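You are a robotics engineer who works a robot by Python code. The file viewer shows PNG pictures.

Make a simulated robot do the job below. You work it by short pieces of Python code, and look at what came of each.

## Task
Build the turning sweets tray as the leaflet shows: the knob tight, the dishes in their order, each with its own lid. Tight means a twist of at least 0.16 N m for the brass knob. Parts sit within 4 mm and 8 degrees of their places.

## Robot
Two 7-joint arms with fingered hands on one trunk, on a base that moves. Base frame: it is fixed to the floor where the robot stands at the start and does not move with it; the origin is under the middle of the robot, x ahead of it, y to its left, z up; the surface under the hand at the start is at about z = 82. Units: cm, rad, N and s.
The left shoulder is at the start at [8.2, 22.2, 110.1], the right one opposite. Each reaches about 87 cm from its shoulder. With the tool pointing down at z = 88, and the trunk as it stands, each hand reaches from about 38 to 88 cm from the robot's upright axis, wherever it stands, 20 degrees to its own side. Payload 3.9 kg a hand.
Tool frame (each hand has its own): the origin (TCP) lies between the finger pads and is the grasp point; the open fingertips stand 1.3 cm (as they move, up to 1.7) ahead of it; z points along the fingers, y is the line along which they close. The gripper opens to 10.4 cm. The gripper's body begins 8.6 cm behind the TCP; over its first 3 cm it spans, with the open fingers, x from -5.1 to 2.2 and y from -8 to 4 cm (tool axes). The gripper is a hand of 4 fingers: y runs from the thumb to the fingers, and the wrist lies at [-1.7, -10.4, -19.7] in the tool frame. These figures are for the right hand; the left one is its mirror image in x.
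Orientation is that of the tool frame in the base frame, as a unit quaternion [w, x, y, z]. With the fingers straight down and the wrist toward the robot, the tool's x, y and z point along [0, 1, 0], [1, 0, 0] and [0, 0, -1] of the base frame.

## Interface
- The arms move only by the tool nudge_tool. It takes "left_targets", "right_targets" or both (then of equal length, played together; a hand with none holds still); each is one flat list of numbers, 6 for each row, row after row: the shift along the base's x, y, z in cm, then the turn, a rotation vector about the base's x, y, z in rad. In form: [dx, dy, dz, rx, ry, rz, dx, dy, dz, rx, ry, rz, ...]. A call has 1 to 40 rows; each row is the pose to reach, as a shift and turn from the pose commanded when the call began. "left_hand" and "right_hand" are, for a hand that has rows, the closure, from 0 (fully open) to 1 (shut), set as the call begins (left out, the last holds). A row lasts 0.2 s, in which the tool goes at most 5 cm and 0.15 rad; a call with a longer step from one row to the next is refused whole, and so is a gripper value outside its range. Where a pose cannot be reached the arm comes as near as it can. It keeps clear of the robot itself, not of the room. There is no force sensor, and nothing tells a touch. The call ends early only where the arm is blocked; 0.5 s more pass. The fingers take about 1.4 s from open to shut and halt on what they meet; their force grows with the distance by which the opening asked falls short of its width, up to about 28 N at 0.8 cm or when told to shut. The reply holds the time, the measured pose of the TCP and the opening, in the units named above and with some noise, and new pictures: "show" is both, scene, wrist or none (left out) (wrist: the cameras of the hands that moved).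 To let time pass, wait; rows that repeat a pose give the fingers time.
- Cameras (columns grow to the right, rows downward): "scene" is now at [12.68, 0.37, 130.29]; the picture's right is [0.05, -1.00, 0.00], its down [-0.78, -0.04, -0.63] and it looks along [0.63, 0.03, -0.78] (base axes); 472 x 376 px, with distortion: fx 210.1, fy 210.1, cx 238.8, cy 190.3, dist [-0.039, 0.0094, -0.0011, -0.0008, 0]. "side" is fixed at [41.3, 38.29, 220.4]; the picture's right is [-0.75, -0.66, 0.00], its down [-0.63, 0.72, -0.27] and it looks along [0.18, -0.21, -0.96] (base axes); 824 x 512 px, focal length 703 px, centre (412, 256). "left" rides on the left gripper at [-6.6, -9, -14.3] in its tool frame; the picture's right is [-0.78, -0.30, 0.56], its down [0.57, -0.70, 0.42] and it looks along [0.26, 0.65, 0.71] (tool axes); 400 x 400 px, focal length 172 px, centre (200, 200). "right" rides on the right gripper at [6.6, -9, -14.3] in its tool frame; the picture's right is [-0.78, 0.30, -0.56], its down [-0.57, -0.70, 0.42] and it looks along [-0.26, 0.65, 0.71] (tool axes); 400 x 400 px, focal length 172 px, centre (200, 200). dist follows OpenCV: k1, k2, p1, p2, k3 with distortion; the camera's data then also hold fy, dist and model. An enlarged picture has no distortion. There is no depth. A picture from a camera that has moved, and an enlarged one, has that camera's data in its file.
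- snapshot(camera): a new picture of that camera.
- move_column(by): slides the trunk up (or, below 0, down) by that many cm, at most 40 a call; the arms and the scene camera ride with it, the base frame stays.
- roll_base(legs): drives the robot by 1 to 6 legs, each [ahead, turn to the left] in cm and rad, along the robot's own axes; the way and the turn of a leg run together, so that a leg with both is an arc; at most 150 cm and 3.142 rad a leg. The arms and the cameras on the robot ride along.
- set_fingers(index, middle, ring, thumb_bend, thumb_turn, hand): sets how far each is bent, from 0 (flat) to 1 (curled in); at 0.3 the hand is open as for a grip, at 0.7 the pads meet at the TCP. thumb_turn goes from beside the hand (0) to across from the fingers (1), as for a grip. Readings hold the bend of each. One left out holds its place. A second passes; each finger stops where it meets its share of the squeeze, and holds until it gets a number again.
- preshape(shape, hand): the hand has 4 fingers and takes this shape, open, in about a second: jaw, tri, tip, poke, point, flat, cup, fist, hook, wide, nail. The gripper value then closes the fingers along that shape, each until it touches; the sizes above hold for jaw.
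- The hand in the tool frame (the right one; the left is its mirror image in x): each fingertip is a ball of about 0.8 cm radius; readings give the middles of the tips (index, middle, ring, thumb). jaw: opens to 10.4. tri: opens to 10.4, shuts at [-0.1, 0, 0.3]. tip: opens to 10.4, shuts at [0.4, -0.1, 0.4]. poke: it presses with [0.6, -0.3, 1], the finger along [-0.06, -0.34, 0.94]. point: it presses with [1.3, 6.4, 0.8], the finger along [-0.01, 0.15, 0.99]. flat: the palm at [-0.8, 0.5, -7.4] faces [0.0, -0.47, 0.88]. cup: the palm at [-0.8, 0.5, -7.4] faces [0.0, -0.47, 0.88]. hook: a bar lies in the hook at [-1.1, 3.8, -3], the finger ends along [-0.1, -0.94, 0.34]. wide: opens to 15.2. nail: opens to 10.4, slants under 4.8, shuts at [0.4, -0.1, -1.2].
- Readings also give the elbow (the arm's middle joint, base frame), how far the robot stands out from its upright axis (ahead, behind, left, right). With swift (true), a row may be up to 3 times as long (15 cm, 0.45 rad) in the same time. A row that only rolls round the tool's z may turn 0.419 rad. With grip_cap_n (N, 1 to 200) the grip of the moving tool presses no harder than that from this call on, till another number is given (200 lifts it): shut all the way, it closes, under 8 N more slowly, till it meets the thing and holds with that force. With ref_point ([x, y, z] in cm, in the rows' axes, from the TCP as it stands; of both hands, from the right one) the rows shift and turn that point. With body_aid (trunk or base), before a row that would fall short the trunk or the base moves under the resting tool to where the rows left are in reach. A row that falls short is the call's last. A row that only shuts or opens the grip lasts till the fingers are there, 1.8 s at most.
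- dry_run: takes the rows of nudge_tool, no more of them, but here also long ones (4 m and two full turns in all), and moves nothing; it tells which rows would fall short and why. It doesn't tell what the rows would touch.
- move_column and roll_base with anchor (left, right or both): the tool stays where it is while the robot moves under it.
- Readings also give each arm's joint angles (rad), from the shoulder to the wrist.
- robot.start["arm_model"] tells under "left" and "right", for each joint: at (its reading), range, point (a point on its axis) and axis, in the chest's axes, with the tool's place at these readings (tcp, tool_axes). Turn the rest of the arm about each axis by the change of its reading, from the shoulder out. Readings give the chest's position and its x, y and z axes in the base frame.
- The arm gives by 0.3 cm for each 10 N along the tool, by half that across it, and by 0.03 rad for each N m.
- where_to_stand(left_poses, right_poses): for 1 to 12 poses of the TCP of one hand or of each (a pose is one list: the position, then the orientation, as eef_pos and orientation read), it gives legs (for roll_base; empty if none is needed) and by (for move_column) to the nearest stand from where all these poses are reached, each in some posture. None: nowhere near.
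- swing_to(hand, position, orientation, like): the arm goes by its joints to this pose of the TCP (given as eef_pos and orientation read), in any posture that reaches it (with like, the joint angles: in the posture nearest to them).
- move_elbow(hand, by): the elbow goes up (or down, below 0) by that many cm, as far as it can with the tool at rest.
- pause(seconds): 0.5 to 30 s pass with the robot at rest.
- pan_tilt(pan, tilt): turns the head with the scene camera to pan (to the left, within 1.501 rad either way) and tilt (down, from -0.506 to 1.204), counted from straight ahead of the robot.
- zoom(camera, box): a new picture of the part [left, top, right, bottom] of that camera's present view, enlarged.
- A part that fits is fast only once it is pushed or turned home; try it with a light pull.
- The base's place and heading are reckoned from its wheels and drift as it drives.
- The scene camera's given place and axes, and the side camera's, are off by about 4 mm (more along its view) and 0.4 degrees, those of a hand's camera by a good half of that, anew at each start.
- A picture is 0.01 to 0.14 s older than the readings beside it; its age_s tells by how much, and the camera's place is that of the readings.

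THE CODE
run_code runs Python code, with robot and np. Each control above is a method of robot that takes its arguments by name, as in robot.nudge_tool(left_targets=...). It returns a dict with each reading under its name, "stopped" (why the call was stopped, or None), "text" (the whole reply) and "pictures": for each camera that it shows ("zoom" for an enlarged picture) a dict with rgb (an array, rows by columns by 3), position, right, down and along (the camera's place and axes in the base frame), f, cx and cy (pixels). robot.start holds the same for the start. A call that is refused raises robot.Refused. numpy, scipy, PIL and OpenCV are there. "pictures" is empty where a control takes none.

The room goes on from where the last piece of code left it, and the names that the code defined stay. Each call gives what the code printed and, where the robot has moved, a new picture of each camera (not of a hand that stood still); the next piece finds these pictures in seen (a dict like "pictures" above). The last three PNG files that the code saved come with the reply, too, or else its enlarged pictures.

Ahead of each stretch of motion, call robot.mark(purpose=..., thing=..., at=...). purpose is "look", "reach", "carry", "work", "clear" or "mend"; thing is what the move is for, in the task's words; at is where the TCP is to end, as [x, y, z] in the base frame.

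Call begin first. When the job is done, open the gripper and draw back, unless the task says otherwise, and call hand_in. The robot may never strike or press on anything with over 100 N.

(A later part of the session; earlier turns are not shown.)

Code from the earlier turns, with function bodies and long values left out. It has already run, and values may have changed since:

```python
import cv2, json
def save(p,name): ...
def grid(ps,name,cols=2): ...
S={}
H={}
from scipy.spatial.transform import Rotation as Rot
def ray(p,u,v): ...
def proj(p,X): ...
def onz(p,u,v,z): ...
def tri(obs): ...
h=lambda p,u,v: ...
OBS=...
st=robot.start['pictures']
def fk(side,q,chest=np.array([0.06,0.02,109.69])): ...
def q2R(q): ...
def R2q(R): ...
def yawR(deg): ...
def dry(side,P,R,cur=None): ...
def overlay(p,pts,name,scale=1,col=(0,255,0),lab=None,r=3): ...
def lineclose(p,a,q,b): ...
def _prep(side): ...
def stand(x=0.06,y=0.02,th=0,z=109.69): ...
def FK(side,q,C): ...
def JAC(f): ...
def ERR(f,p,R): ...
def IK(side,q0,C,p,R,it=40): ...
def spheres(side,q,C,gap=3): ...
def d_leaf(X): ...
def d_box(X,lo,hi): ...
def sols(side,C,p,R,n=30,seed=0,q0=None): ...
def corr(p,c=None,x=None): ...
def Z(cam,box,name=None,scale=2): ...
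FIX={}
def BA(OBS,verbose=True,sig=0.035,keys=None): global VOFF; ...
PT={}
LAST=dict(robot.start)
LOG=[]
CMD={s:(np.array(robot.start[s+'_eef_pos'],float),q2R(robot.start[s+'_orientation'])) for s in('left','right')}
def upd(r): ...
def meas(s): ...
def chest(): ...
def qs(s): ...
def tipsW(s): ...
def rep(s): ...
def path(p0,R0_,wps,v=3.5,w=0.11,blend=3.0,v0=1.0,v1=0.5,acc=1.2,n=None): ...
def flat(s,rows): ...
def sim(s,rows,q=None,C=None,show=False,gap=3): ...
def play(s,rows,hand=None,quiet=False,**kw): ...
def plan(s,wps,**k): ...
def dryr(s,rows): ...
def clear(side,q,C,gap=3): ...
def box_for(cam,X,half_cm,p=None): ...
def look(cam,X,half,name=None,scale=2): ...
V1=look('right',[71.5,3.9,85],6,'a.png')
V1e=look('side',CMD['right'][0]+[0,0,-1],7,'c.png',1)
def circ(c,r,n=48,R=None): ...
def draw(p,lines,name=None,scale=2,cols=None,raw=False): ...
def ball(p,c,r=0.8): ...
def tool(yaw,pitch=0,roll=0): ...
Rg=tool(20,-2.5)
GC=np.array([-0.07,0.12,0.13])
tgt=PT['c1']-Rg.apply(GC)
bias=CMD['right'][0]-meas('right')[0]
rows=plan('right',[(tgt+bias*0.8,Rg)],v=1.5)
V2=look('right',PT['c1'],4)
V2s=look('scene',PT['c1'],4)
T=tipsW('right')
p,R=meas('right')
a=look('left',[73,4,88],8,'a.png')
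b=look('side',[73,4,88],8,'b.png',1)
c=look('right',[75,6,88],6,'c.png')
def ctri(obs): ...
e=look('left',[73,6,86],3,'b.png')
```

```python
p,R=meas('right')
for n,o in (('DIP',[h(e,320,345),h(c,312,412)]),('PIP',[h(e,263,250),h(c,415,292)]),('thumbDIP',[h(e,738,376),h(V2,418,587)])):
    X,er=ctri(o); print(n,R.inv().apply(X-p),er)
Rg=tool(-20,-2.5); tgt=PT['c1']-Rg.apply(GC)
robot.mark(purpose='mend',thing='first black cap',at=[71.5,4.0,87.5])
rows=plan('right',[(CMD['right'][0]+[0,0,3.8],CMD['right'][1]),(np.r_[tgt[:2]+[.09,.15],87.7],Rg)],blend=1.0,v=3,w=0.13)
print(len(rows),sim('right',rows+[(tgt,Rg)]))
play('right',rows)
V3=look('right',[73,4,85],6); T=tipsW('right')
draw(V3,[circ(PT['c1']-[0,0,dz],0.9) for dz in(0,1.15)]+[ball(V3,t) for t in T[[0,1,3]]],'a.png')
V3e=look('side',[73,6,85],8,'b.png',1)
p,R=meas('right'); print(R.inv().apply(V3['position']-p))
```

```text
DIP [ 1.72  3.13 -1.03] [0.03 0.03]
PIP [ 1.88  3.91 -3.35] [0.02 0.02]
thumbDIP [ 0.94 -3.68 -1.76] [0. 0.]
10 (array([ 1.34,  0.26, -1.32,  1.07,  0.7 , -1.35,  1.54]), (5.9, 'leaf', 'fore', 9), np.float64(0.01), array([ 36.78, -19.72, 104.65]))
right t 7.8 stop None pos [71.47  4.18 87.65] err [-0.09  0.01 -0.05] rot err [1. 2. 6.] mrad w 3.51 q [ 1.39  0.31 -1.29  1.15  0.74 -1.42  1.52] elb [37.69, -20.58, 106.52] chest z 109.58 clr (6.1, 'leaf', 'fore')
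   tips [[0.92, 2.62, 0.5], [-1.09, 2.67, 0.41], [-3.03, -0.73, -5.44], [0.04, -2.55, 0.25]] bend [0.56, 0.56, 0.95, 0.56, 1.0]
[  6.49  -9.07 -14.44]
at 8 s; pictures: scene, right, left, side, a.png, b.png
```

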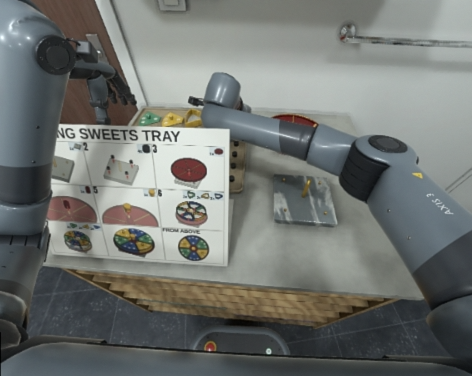

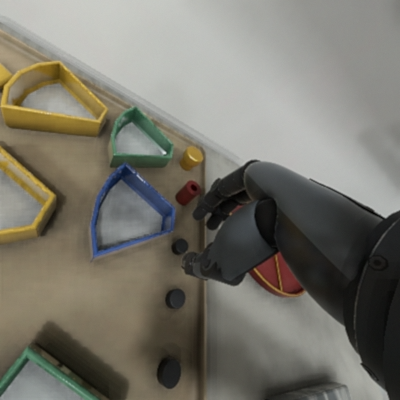

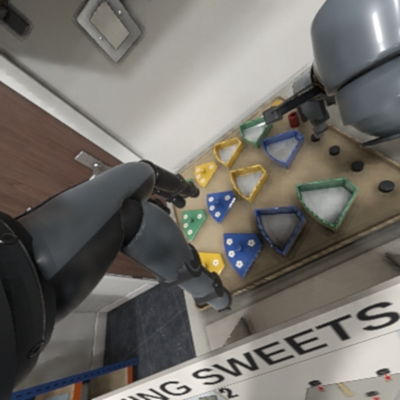

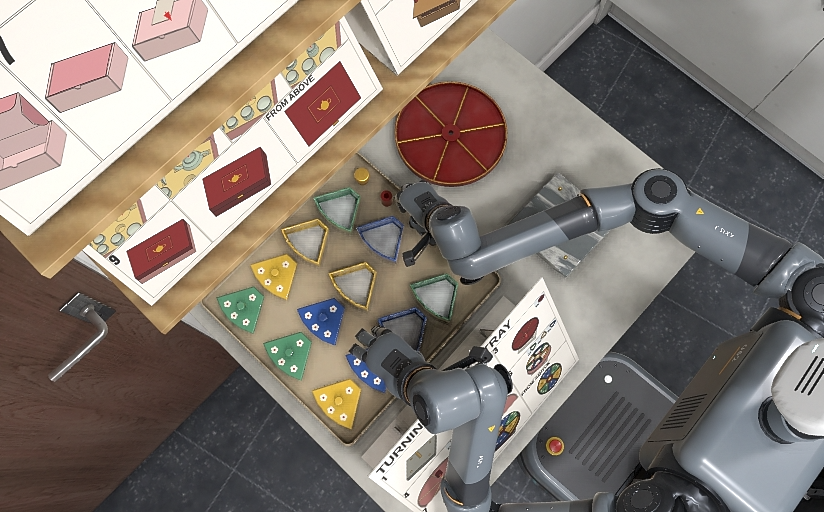

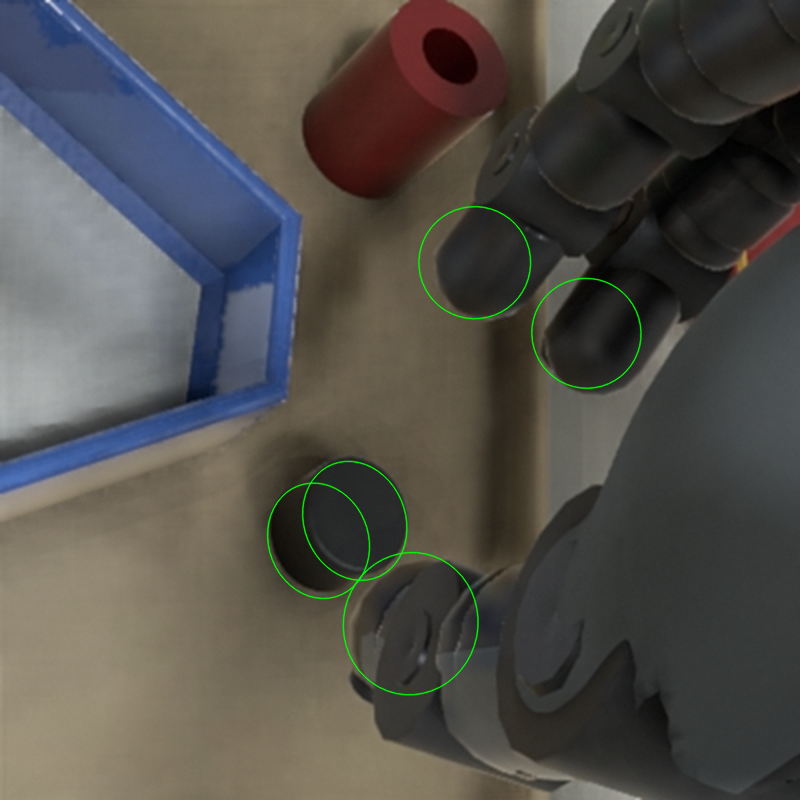

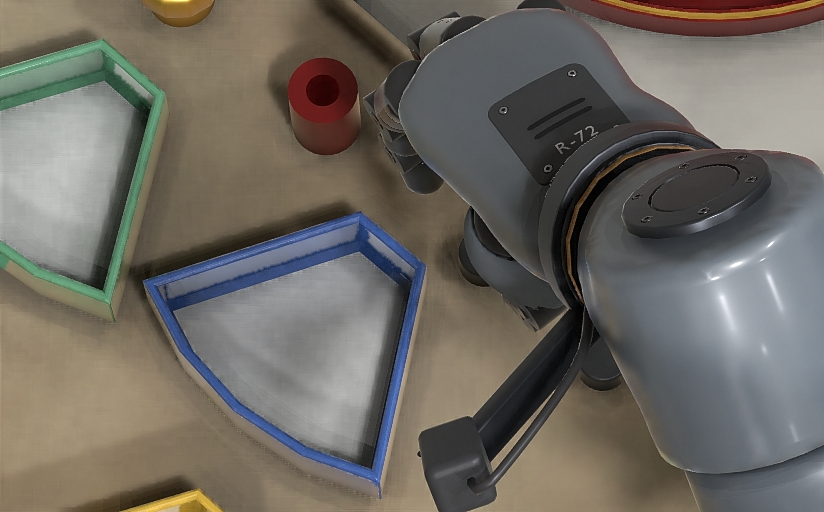

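```python
MS={'right':[],'left':[]}
def addm(s,p,pose):
    M=Rot.from_matrix(np.array([p['right'],p['down'],p['along']]).T)
    MS[s].append((pose[1].inv().apply(p['position']-pose[0]),pose[1].inv()*M))
def poseof(d,s): return np.array(d[s+'_eef_pos'],float),q2R(d[s+'_orientation'])
addm('right',st['right'],poseof(robot.start,'right')); addm('right',V1,poseof(LOG[1],'right')); addm('right',V2,poseof(LOG[2],'right')); addm('right',V3,poseof(LOG[3],'right'))
addm('left',st['left'],poseof(robot.start,'left')); addm('left',a,poseof(LOG[2],'left'))
MOUNT={}
def setm(s): MOUNT[s]=(np.mean([m[0] for m in MS[s]],0),Rot.concatenate([m[1] for m in MS[s]]).mean())
setm('right');setm('left')
for s in MS:
    for m_ in MS[s]: print(s,m_[0],(m_[1]*MOUNT[s][1].inv()).as_rotvec()*1000)
def camtool(s,p=None):
    p=p or robot.snapshot(camera=s)['pictures'][s]
    R=Rot.from_matrix(np.array([p['right'],p['down'],p['along']]).T)*MOUNT[s][1].inv()
    return p['position']-R.apply(MOUNT[s][0]),R
def tipsW(s):
    p,R=camtool(s); return p+R.apply(np.array(LAST[s+'_fingertips']))
def rep(s):
    p,R=camtool(s); cp,cR=CMD[s]; pm,Rm=meas(s)
    print(s,'t',LAST['time'],'stop',LAST['stopped'],'pos',p,'err',p-cp,'(read',pm-cp,') rot',np.round((R*cR.inv()).as_rotvec()*1000,0),'w',LAST[s+'_width'],'\n   q',qs(s),'elb',LAST[s+'_elbow'],'chest',LAST['chest position'],'clr',clear(s,qs(s),chest()))
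    print('   tips',LAST[s+'_fingertips'],'bend',LAST[s+'_bend'])
rep('right')
p1,R1=camtool('right',V1); T1=p1+R1.apply(np.array(LOG[1]['right_fingertips'])); FIX['ti1']=(T1[0],0.1); FIX['tm1']=(T1[1],0.1)
OBS['c1']+=[h(V3,357,516)]; OBS['slv']+=[h(V3,450,56),(V3e,323,89)]
BA(OBS,keys=['c1','c2','c3','c4','sp','pFL','pFR','pNL','pNR','ti1','tm1','hub','slv','knob'])
tgt=PT['c1']-Rg.apply(GC); bias=CMD['right'][0]-camtool('right')[0]; print(tgt,bias)
robot.mark(purpose='reach',thing='first black cap',at=list(map(float,tgt)))
play('right',plan('right',[(tgt+bias*0.7,Rg)],v=1.5))
V2=look('right',PT['c1'],4); T=tipsW('right'); print(T)
draw(V2,[circ(PT['c1']-[0,0,dz],0.9) for dz in(0,1.15)]+[ball(V2,t) for t in T[[0,1,3]]],'a.png');
```

```text
right [  6.48  -9.19 -14.43] [ 1.24  0.25 -1.33]
right [  6.63  -9.16 -14.4 ] [ 0.39 -0.98 -1.27]
right [  6.55  -9.08 -14.34] [-0.33  0.59  2.48]
right [  6.49  -9.07 -14.44] [-1.3   0.13  0.11]
left [ -6.65  -8.97 -14.6 ] [ 0.29 -1.31 -0.37]
left [ -6.64  -9.05 -14.63] [-0.29  1.31  0.37]
right t 7.8 stop None pos [71.52  4.11 87.7 ] err [-0.04 -0.06 -0.  ] (read [-0.09  0.01 -0.05] ) rot [0. 1. 6.] w 3.51 
   q [ 1.39  0.31 -1.29  1.15  0.74 -1.42  1.52] elb [37.69, -20.58, 106.52] chest [0.02, -0.03, 109.58] clr (6.1, 'leaf', 'fore')
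   tips [[0.92, 2.62, 0.5], [-1.09, 2.67, 0.41], [-3.03, -0.73, -5.44], [0.04, -2.55, 0.25]] bend [0.56, 0.56, 0.95, 0.56, 1.0]
pFL [ 53.86 -10.88  84.98] +- [0.08 0.08 0.12] res [0.   0.01 0.01]
pFR [ 53.35 -21.24  85.05] +- [0.08 0.09 0.13] res [0.04 0.02 0.04]
pNL [ 43.47 -10.39  84.98] +- [0.08 0.08 0.12] res [0.01 0.01 0.02]
pNR [ 42.96 -20.77  85.01] +- [0.09 0.09 0.13] res [0.01 0.   0.  ]
sp [ 48.43 -15.83  91.05] +- [0.08 0.08 0.12] res [0.01 0.   0.  ]
knob [86.01  3.48 85.62] +- [0.08 0.07 0.11] res [0.04 0.06 0.07 0.03]
slv [79.06  3.71 85.75] +- [0.07 0.07 0.1 ] res [0.02 0.02 0.01 0.04 0.01 0.02]
c1 [71.55  3.93 83.65] +- [0.07 0.07 0.1 ] res [0.04 0.02 0.02 0.02 0.02 0.03 0.01]
c2 [66.05  4.1  83.67] +- [0.07 0.06 0.11] res [0.02 0.   0.01 0.02 0.01 0.01 0.01]
c3 [60.57  4.26 83.7 ] +- [0.07 0.07 0.11] res [0.04 0.02 0.03 0.01 0.03]
c4 [55.09  4.39 83.61] +- [0.07 0.07 0.12] res [0.01 0.01 0.01]
hub [ 78.9  -16.69  83.25] +- [0.09 0.08 0.11] res [0.01 0.02 0.02 0.01]
ti1 [73.4   5.47 87.51] +- [0.07 0.06 0.08] res [0.01 0.   0.01]
tm1 [74.22  3.56 87.51] +- [0.08 0.07 0.09] res [0.01]
scene [-0.12  0.11  0.04] [ 0.05 -0.25 -0.01]
side [ 0.   -0.17  0.1 ] [ 0.01  0.13 -0.28]
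right [ 0.08 -0.1   0.15] [-0.2  -0.14  0.18]
left [-0.12  0.18 -0.13] [ 0.19 -0.11  0.02]
[71.46  4.04 83.78] [0.04 0.06 0.  ]
right t 8.8 stop None pos [71.32  4.08 83.91] err [-0.17  0.    0.13] (read [-0.22 -0.02  0.17] ) rot [ 2. -0. -3.] w 3.56 
   q [ 1.34  0.28 -1.32  1.11  0.69 -1.37  1.56] elb [37.27, -20.31, 104.4] chest [0.01, -0.05, 109.58] clr (7.3, 'leaf', 'fore')
   tips [[0.92, 2.62, 0.5], [-1.09, 2.67, 0.41], [-3.03, -0.73, -5.44], [0.04, -2.55, 0.25]] bend [0.56, 0.56, 0.95, 0.56, 1.0]
[[74.11  4.04 83.52]
 [73.46  2.14 83.61]
 [69.36  1.56 89.3 ]
 [68.95  5.   83.54]]
at 9 s; pictures: scene, right, side, a.png
```

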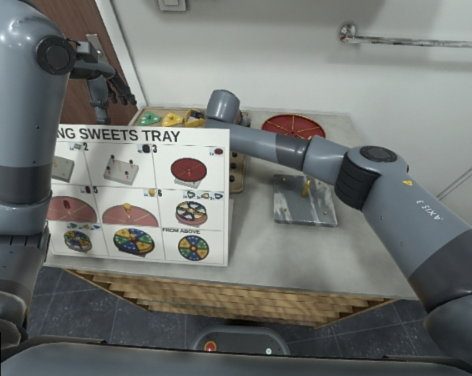

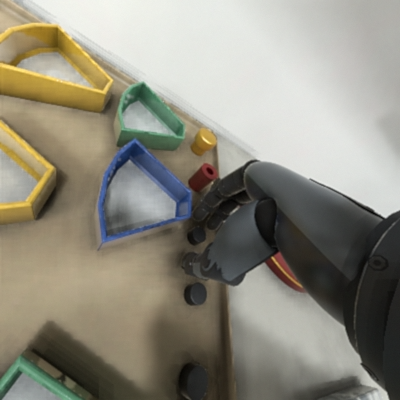

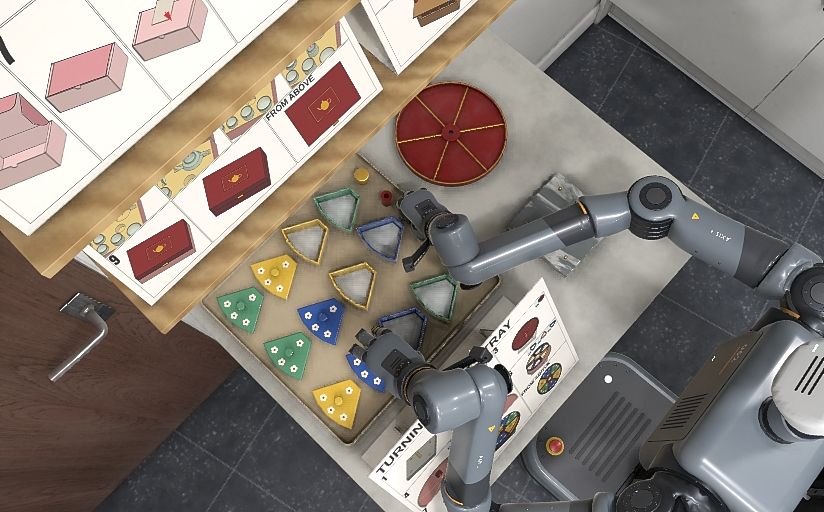

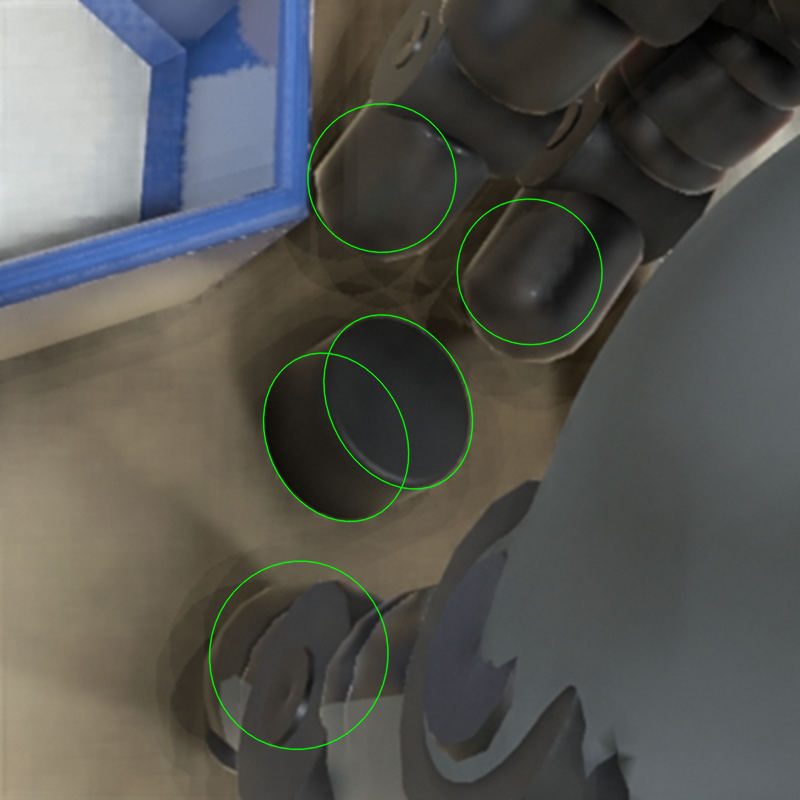

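```python
p,R=CMD['right']
play('right',[(p+[0.07,0,-0.05],R)]*4,hand=1.0,grip_cap_n=12)
V4=look('right',PT['c1'],4); T=tipsW('right'); print(T)
draw(V4,[circ(PT['c1']-[0,0,dz],0.9) for dz in(0,1.15)]+[ball(V4,t) for t in T[[0,1,3]]],'a.png');
```

```text
right t 11.0 stop None pos [71.31  4.1  83.87] err [-0.24  0.02  0.14] (read [-0.29 -0.01  0.19] ) rot [ 3.  0. -2.] w 0.65 
   q [ 1.34  0.28 -1.32  1.11  0.69 -1.37  1.55] elb [37.24, -20.31, 104.62] chest [0.03, 0.09, 109.62] clr (7.3, 'leaf', 'fore')
   tips [[0.67, 0.62, 0.4], [-1.09, 1.12, 0.37], [-3.01, -0.71, -6.13], [0.0, -1.63, 0.32]] bend [0.7, 0.68, 1.0, 0.65, 1.0]
[[72.14  4.51 83.49]
 [72.    2.69 83.54]
 [69.36  1.59 89.95]
 [69.8   4.66 83.48]]
at 11 s; pictures: scene, right, side, a.png
```

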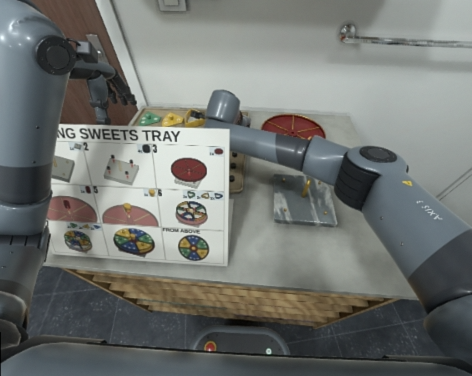

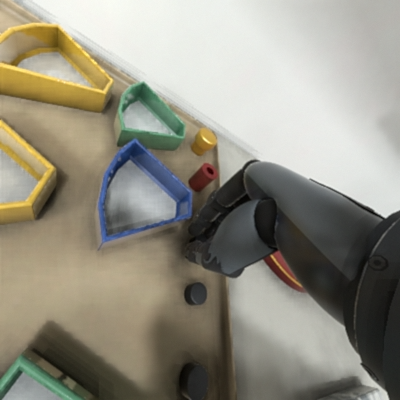

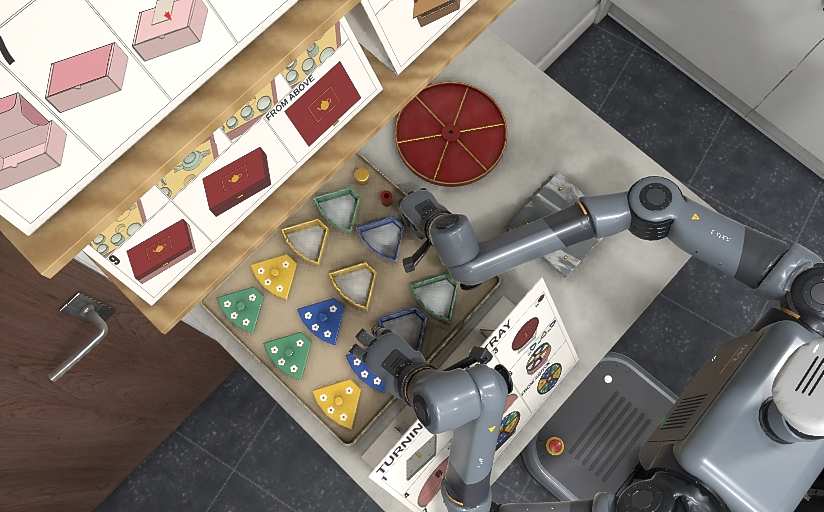

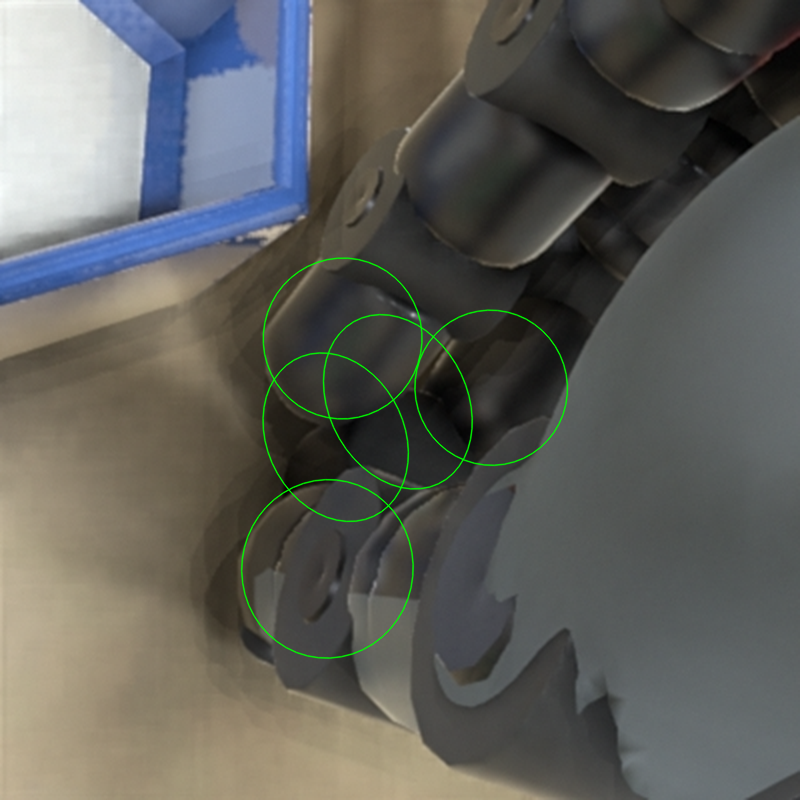

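```python
def gam(p,g=0.55):
    q=dict(p); q['rgb']=(255*(p['rgb']/255.)**g).astype(np.uint8); return q
a=look('left',PT['c1'],3); b=look('right',PT['c1'],2); 
draw(gam(a),[],'a.png'); draw(gam(b),[],'b.png');
```

```text
at 11 s; pictures: a.png, b.png
```

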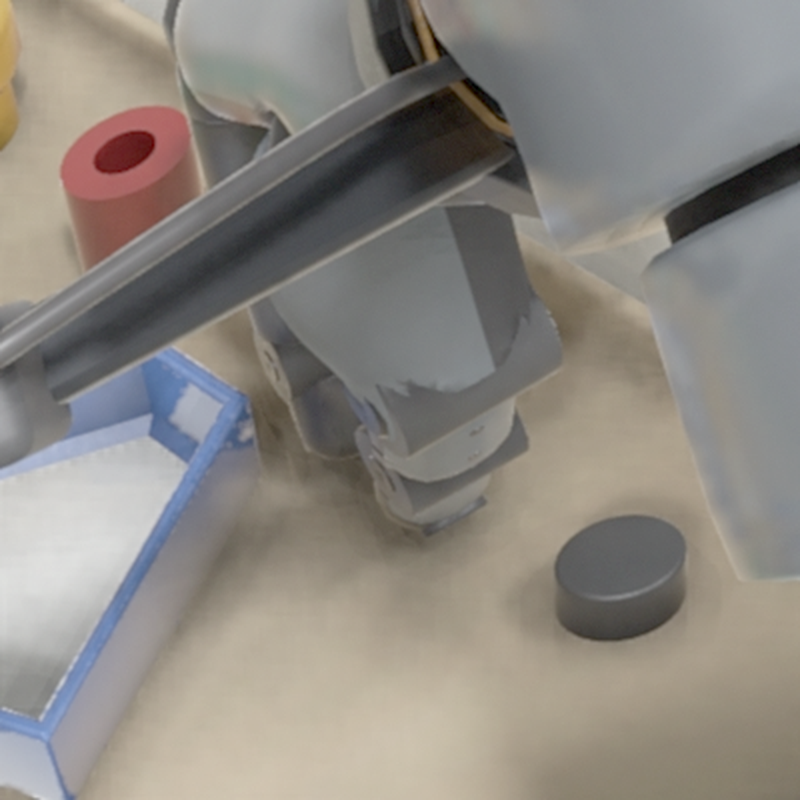

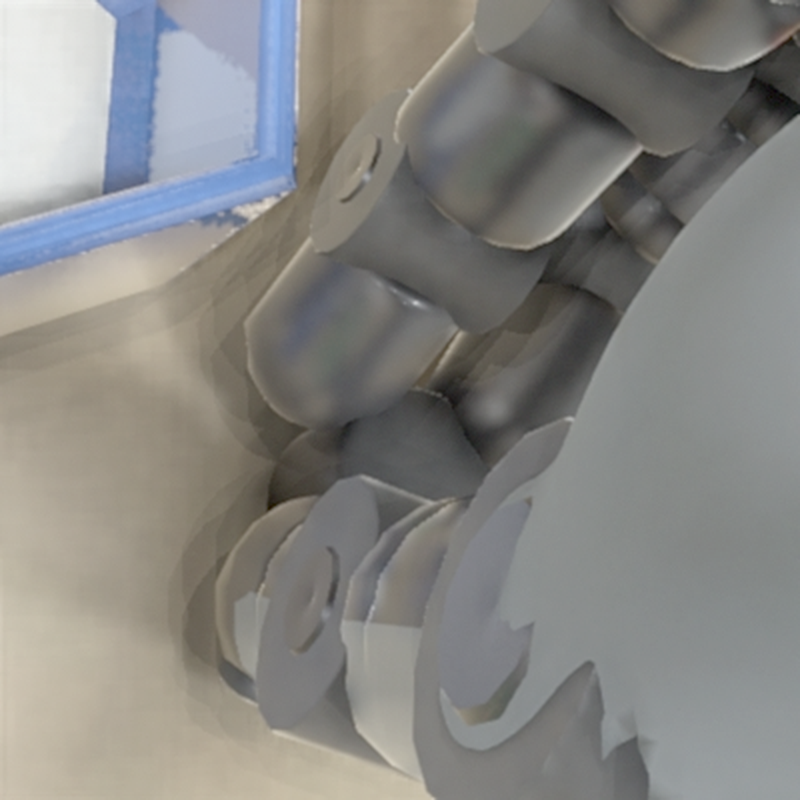

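```python
p,R=camtool('right'); c0=p+R.apply([-0.5,-0.3,0]); c0[2]=PT['c1'][2]
im1=draw(gam(b),[circ(c0-[0,0,dz],0.9) for dz in(0,1.15)])
CT=R.inv().apply(c0-p); CRot=R.inv(); print(CT)
robot.mark(purpose='carry',thing='first black cap',at=[53.9,-10.9,85.4])
rows=plan('right',[(CMD['right'][0]+[0,0,3],CMD['right'][1])],v=1.2,v0=0.6,v1=1.0)
play('right',rows)
p,R=camtool('right'); c1=p+R.apply(CT); b2=look('right',c1,2)
im2=draw(gam(b2),[circ(c1-[0,0,dz],0.9) for dz in(0,1.15)]); grid([im1,im2],'a.png')
for yw in(-20,0,30,60,90):
    Rp=tool(yw,-2.5); rows=plan('right',[(np.array([62,-6,92]),tool((yw-20)/2,-2.5)),(PT['pFL']+[0,0,5],Rp),(PT['pFL']+[0,0,0.3],Rp)]); print(yw,len(rows),sim('right',rows))
```

```text
[-0.5  -0.31  0.2 ]
right t 12.2 stop None pos [71.42  4.19 86.83] err [-0.14  0.11  0.11] (read [-0.19  0.02  0.03] ) rot [ 1.  2. -1.] w 0.62 
   q [ 1.37  0.3  -1.28  1.14  0.71 -1.42  1.53] elb [37.41, -20.59, 105.44] chest [0.08, 0.09, 109.62] clr (6.4, 'leaf', 'fore')
   tips [[0.67, 0.62, 0.4], [-1.09, 1.12, 0.37], [-3.02, -0.53, -6.44], [0.0, -1.63, 0.32]] bend [0.7, 0.67, 1.0, 0.65, 1.0]
-20 12 (array([ 0.98,  0.98, -1.19,  2.21,  0.56, -1.65,  1.74]), (1.3, 'leaf', 'wrist', 4), np.float64(0.01), array([ 29.44, -41.02, 103.19]))
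0 12 (array([ 0.93,  1.12, -1.16,  2.27,  0.57, -1.35,  1.44]), (2.4, 'leaf', 'wrist', 3), np.float64(0.01), array([ 26.85, -43.89, 104.48]))
30 14 (array([ 0.89,  1.26, -1.1 ,  2.25,  0.82, -0.93,  0.85]), (3.5, 'leaf', 'wrist', 3), np.float64(0.01), array([ 24.17, -46.28, 106.58]))
60 18 (array([ 0.96,  1.27, -1.06,  2.12,  1.44, -0.78, -0.01]), (4.5, 'leaf', 'wrist', 3), np.float64(0.01), array([ 24.69, -46.15, 108.19]))
90 23 (array([ 1.  ,  1.13, -0.95,  1.86,  1.91, -1.08, -0.78]), (5.1, 'leaf', 'wrist', 4), np.float64(0.02), array([ 27.67, -43.68, 106.61]))
at 12 s; pictures: scene, right, side, a.png
```

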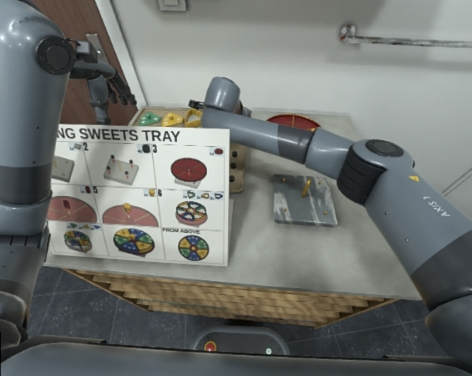

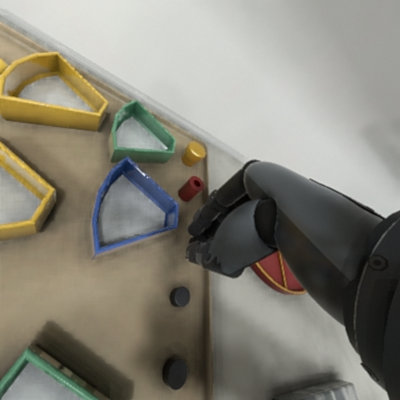

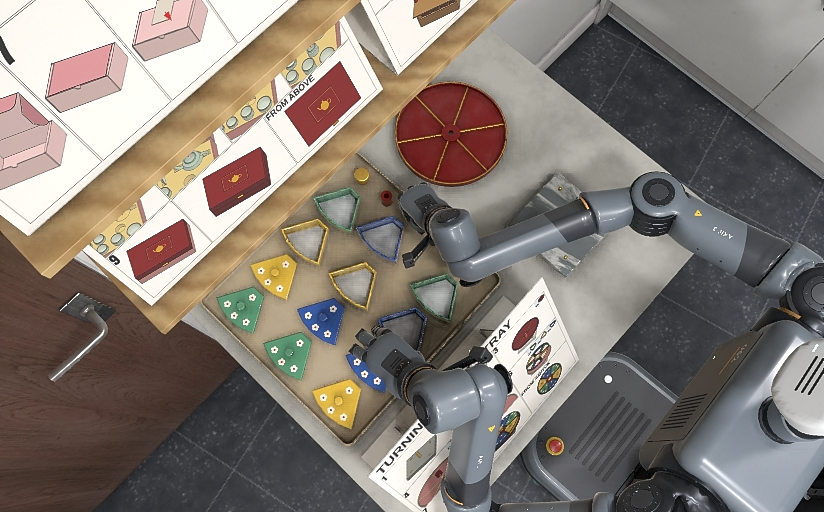

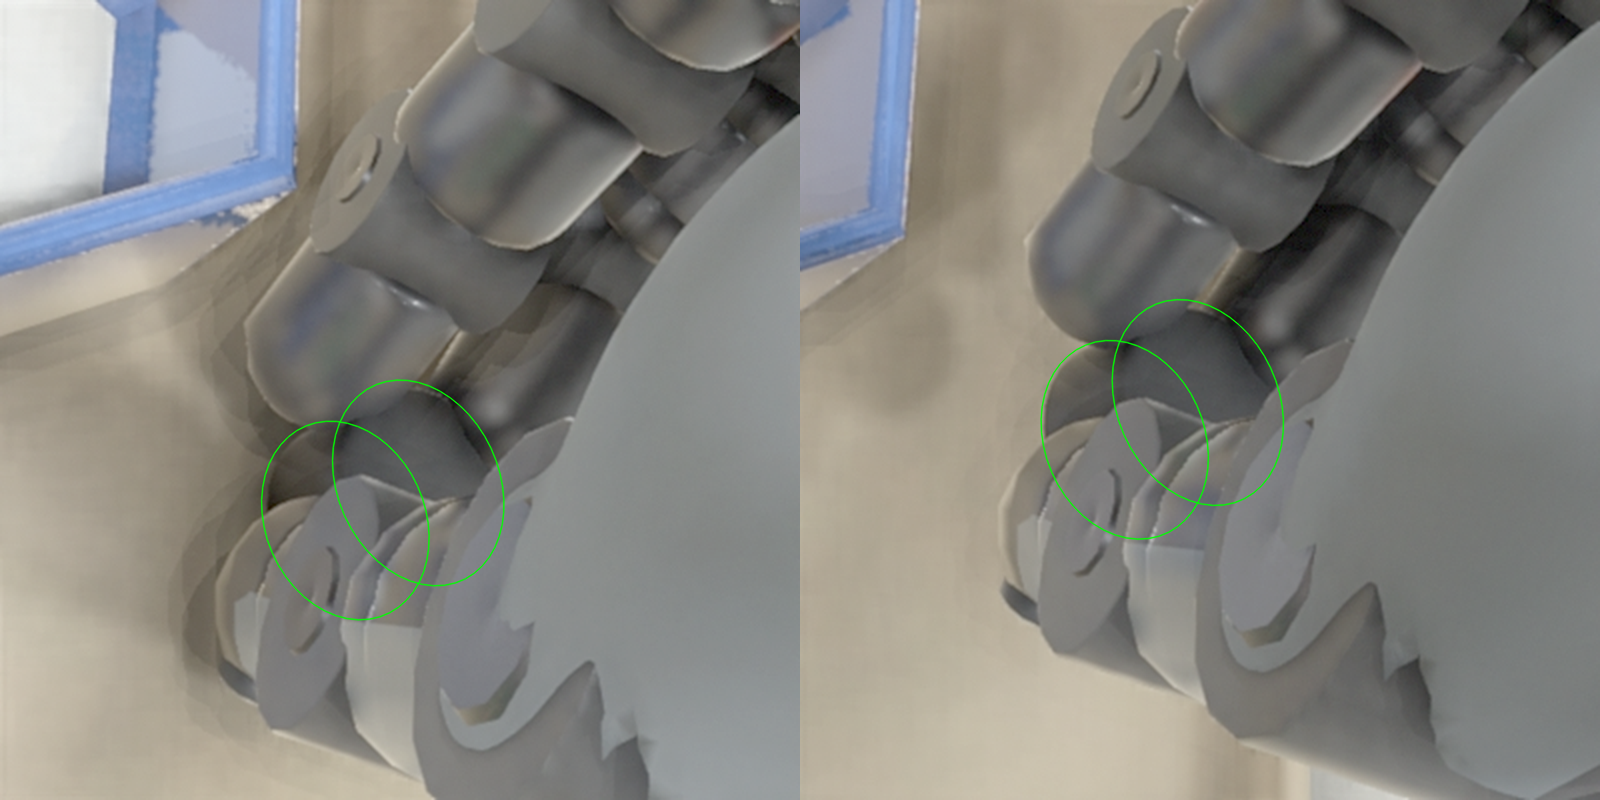

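```python
CT=np.array([-0.52,-0.38,0.2]); CH=1.15
Rp=tool(80,-2.5); hov=PT['pFL']+[0,0,0.6+CH]-Rp.apply(CT)
rows=plan('right',[(np.array([69,-6,90.5]),tool(5,-2.5)),(hov+[1.5,0,3],tool(72,-2.5)),(hov,Rp)],blend=5,w=0.13); print(len(rows),sim('right',rows))
play('right',rows)
def capview(peg,names=('a.png','b.png','c.png'),extra=None):
    p,R=camtool('right'); top=p+R.apply(CT); Rc=R*CRot; ax=Rc.apply([0,0,1]); out=[]
    L=[circ(top,0.9,R=Rc),circ(top-CH*ax,0.9,R=Rc),circ(PT[peg],0.2),circ(PT[peg]-[0,0,0.9],0.35)]
    for cam,n in zip(('right','scene','side'),names):
        v=look(cam,PT[peg]+[0,0,0.6],2); out.append(v); draw(gam(v,0.7),L,n,1 if cam=='side' else 2,cols=[(0,255,0)]*2+[(255,0,255)]*2)
    print('cap bottom - peg top',top-CH*ax-PT[peg],'axis',ax); return out
W=capview('pFL')
```

```text
17 (array([ 1.01,  1.2 , -0.97,  1.98,  1.81, -0.96, -0.53]), (6.8, 'leaf', 'fore', 0), np.float64(0.01), array([ 26.46, -44.88, 108.11]))
right t 16.0 stop None pos [ 53.11 -10.36  87.03] err [-0.31  0.07  0.08] (read [-0.17 -0.09  0.  ] ) rot [4. 1. 2.] w 0.57 
   q [ 1.    1.2  -0.97  1.98  1.81 -0.96 -0.54] elb [26.57, -45.24, 108.1] chest [-0.06, -0.06, 109.86] clr (14.5, 'table', 'cam')
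   tips [[0.69, 0.41, 0.44], [-1.09, 1.12, 0.37], [-3.02, -0.53, -6.44], [-0.2, -1.47, 0.31]] bend [0.71, 0.68, 1.0, 0.65, 1.0]
cap bottom - peg top [-0.31  0.07  0.68] axis [-0. -0.  1.]
at 16 s; pictures: scene, right, side, a.png, b.png, c.png
```

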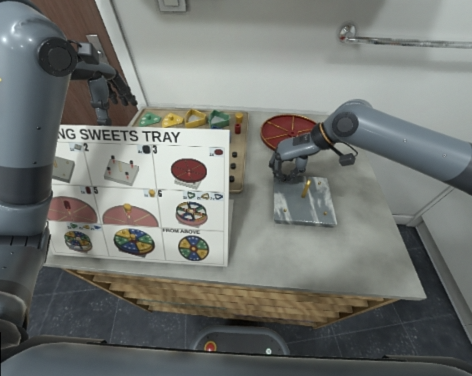

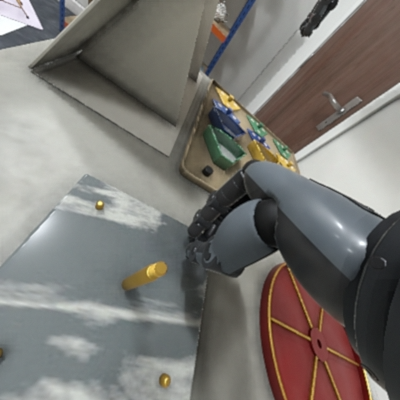

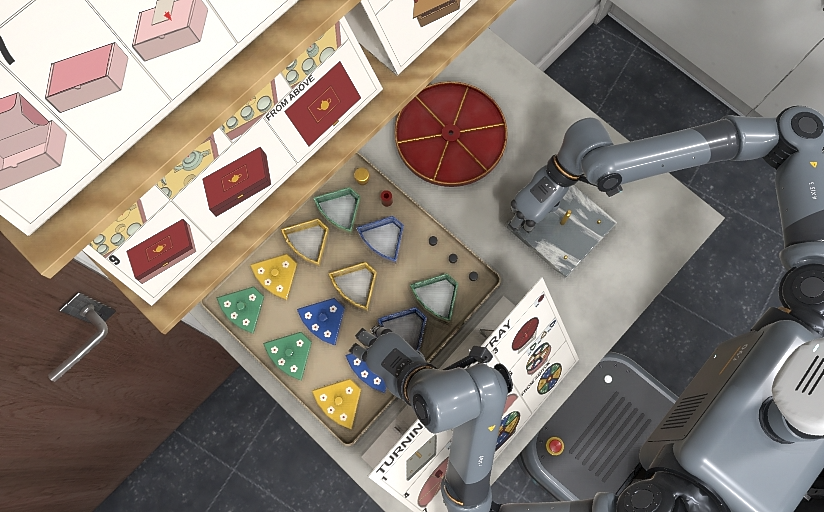

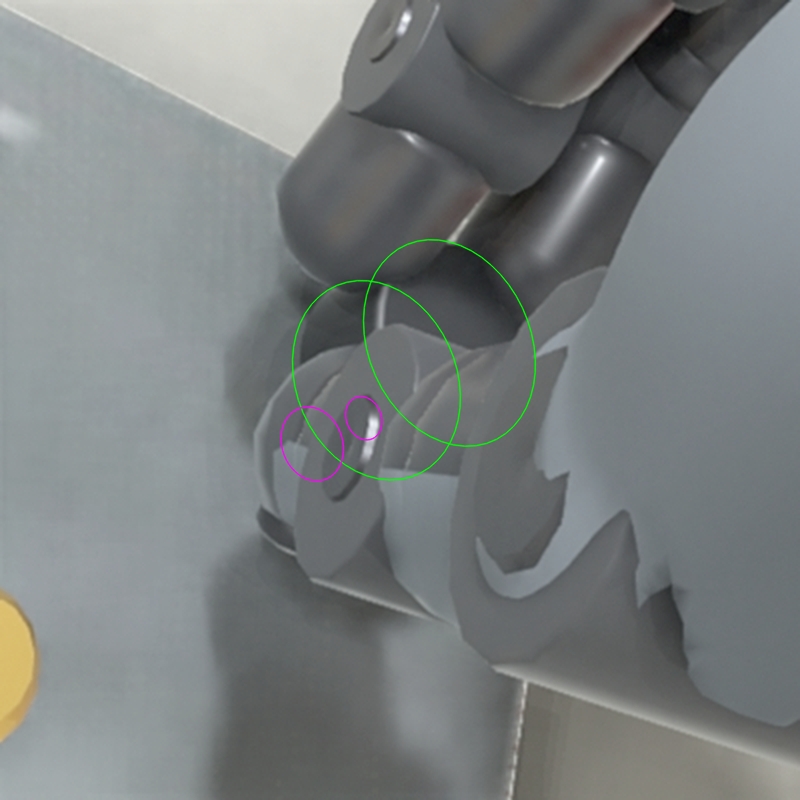

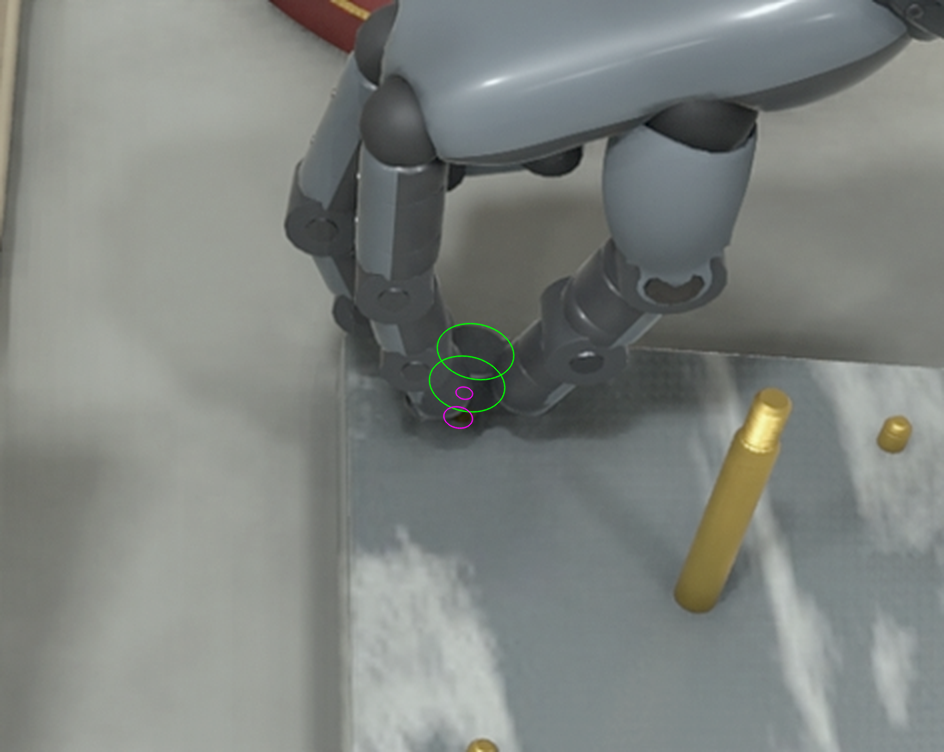

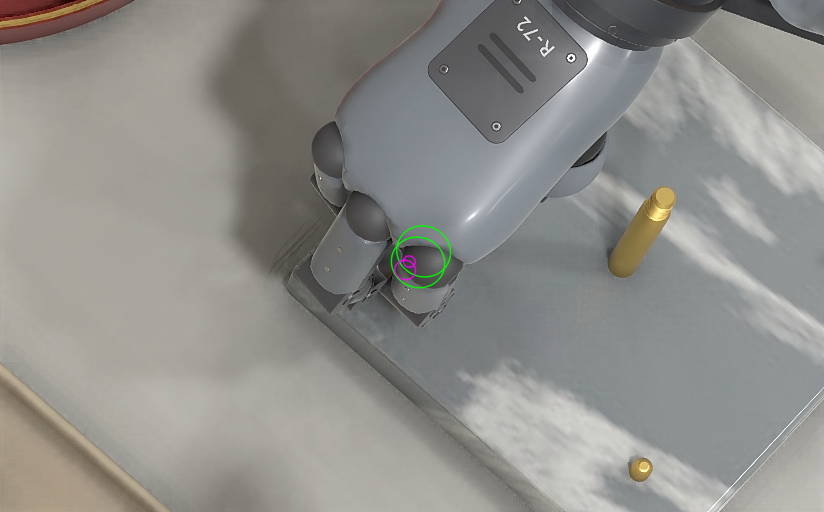

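```python
def crop(p,X,half,out=400,g=0.5,stretch=True):
    q=corr(p); u,v=proj(q,X); z=(np.asarray(X)-q['position'])@q['along']; hp=half*p['f']/z; s=out/(2*hp)
    M=np.array([[s,0,-(u-hp)*s+0.5*s-0.5],[0,s,-(v-hp)*s+0.5*s-0.5]])
    im=cv2.warpAffine(p['rgb'],M,(out,out),flags=cv2.INTER_CUBIC).astype(float)/255
    im=im**g
    if stretch: lo,hi=np.percentile(im,[0.5,97]); im=np.clip((im-lo)/(hi-lo),0,1)
    c=dict(p); c.update(rgb=(im*255).astype(np.uint8),f=p['f']*s,cx=(p['cx']-(u-hp))*s,cy=(p['cy']-(v-hp))*s); return c
p,R=camtool('right'); top=p+R.apply(CT); Rc=R*CRot
cw=crop(W[0],top-[0,0,.5],1.8,600); cs=crop(W[1],top-[0,0,.9],2.2,600)
L=[circ(top,0.9,R=Rc),circ(top-[0,0,CH],0.9,R=Rc),circ(PT['pFL'],0.2),circ(PT['pFL']-[0,0,0.9],0.35)]
grid([cw,cs,draw(cw,L,scale=1),draw(cs,L,scale=1)],'a.png')
Wp=[look('right',PT[k],3) for k in('sp','pNL','pFR')]
grid([draw(v,[PT[k]],scale=1) for v,k in zip(Wp,('sp','pNL','pFR'))],'b.png',3)
for v,k in zip(Wp,('sp','pNL','pFR')): print(proj(corr(v),PT[k]),v['f'])
```

```text
[199.98 199.98] 654.3
[199.78 200.04] 1033.0
[199.78 311.43] 824.2
at 16 s; pictures: a.png, b.png
```

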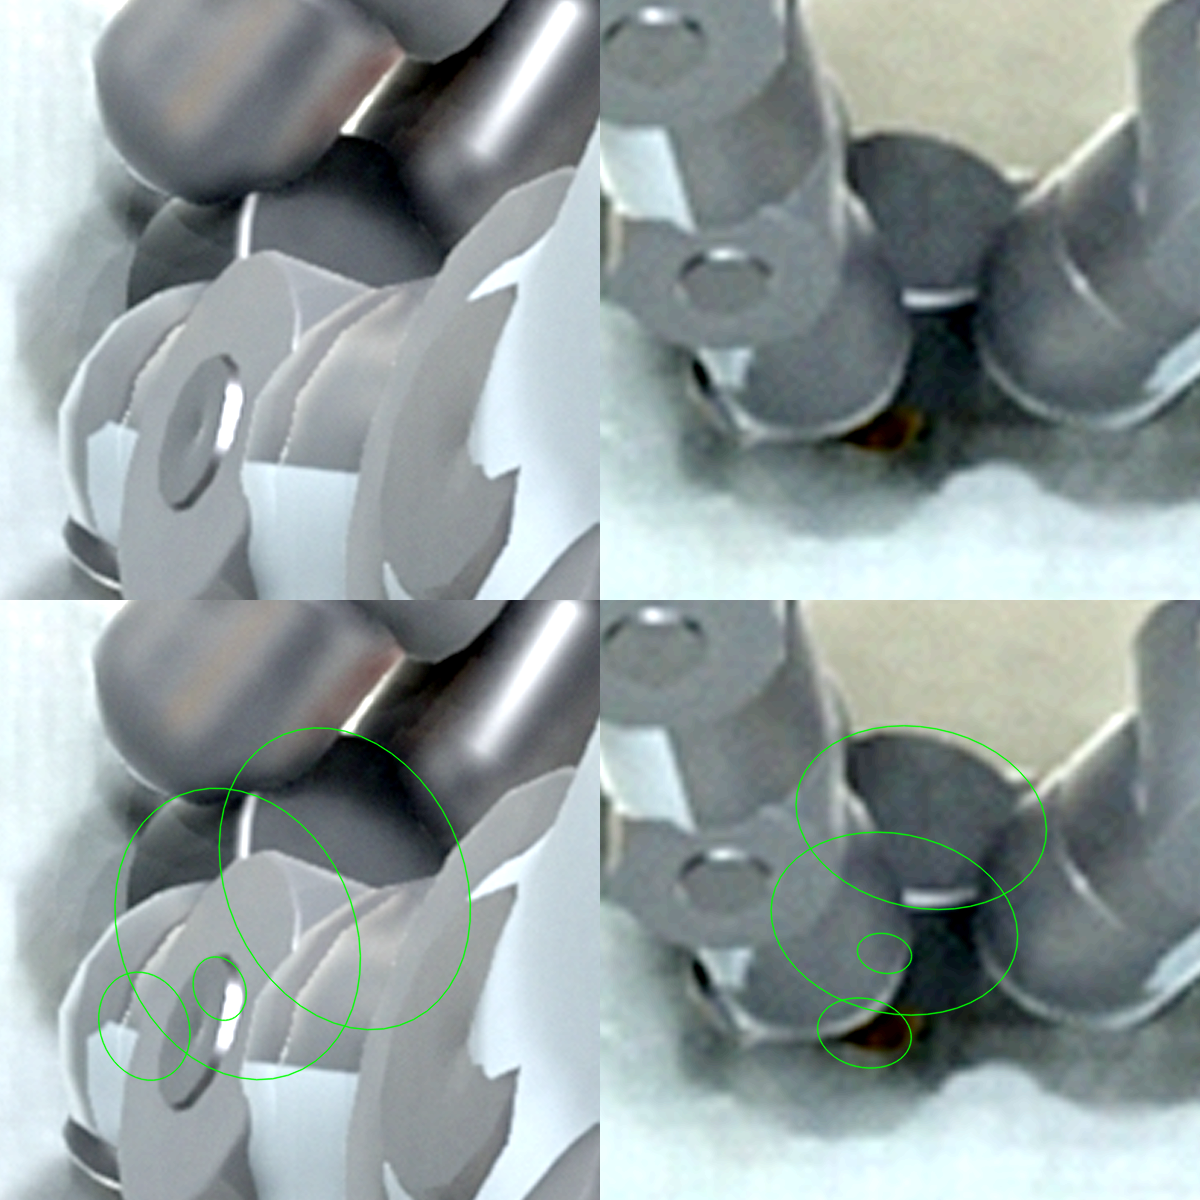

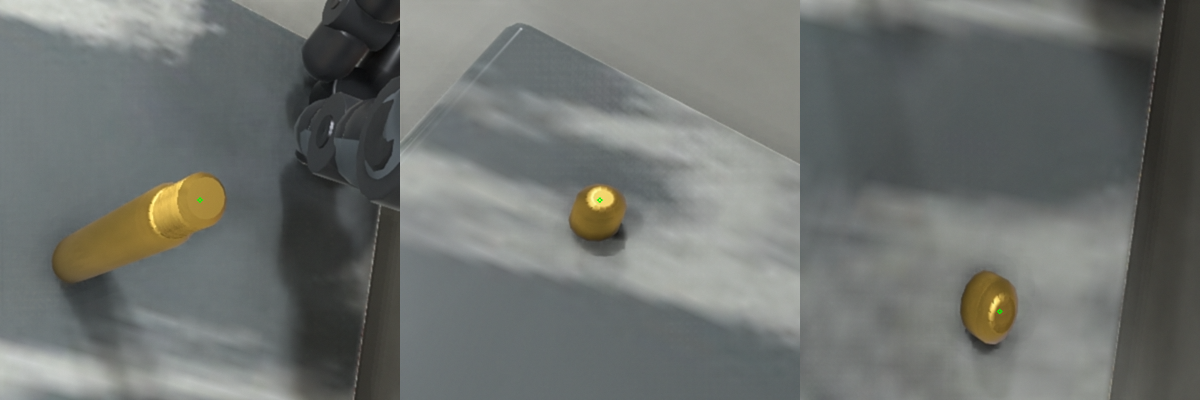

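```python
CT=np.array([-0.58,-0.38,0.2])
def heldoff(s,local,target):
    p,R=camtool(s); return p+R.apply(local)-np.asarray(target)
def shift(s,d,v=1.0,hand=None,n=None,**kw):
    p,R=CMD[s]; return play(s,plan(s,[(p+np.asarray(d,float),R)],v=v,n=n),hand=hand,**kw)
e=heldoff('right',CT,PT['pFL']+[0,0,CH+0.1]); print(e)
shift('right',-e,v=0.4)
print(heldoff('right',CT,PT['pFL']+[0,0,CH]))
```

```text
[-0.25  0.06  0.58]
right t 16.6 stop None pos [ 53.38 -10.56  86.29] err [-0.28 -0.07 -0.08] (read [-0.18 -0.04  0.  ] ) rot [ 1.  2. -0.] w 0.57 
   q [ 1.03  1.2  -1.    1.97  1.83 -0.95 -0.55] elb [26.58, -44.83, 108.14] chest [0.03, -0.13, 109.48] clr (13.8, 'table', 'cam')
   tips [[0.69, 0.41, 0.44], [-1.09, 1.12, 0.37], [-3.02, -0.53, -6.44], [-0.2, -1.47, 0.31]] bend [0.71, 0.68, 1.0, 0.65, 1.0]
[ 0.02 -0.14 -0.06]
at 17 s; pictures: scene, right, side
```

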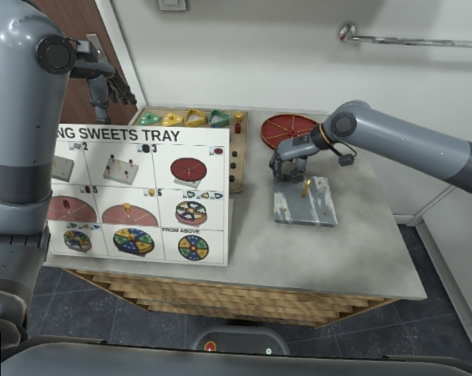

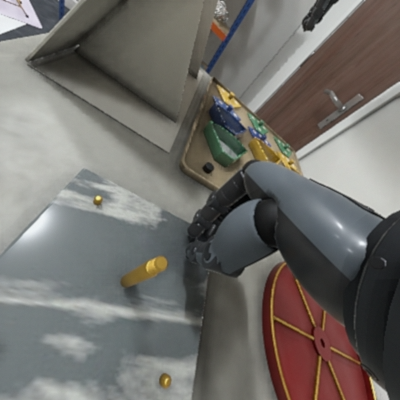

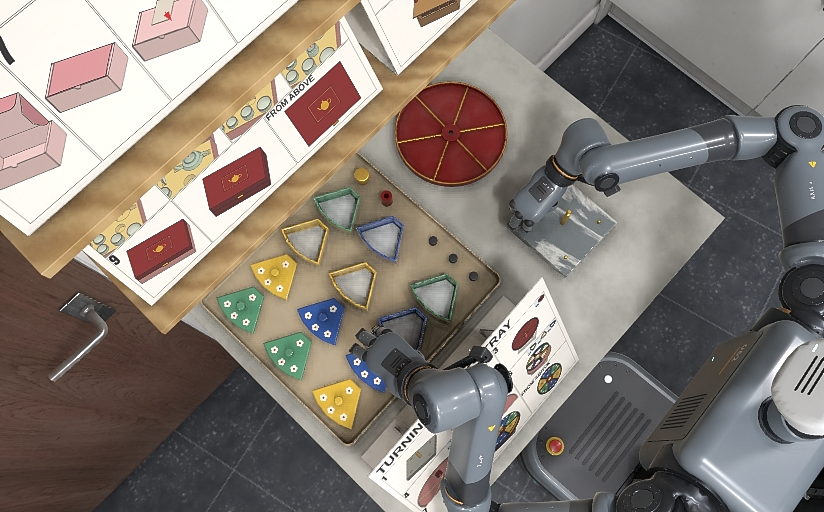

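```python
Wq=[look('right',PT[k],3) for k in('sp','pNL','pFR')]
ims=[draw(crop(v,PT[k],0.8,400,1,False),[PT[k],circ(PT[k],0.17)],scale=1) for v,k in zip(Wp+Wq,('sp','pNL','pFR')*2)]
grid(ims,'a.png',3)
```

```text
at 17 s; pictures: a.png
```

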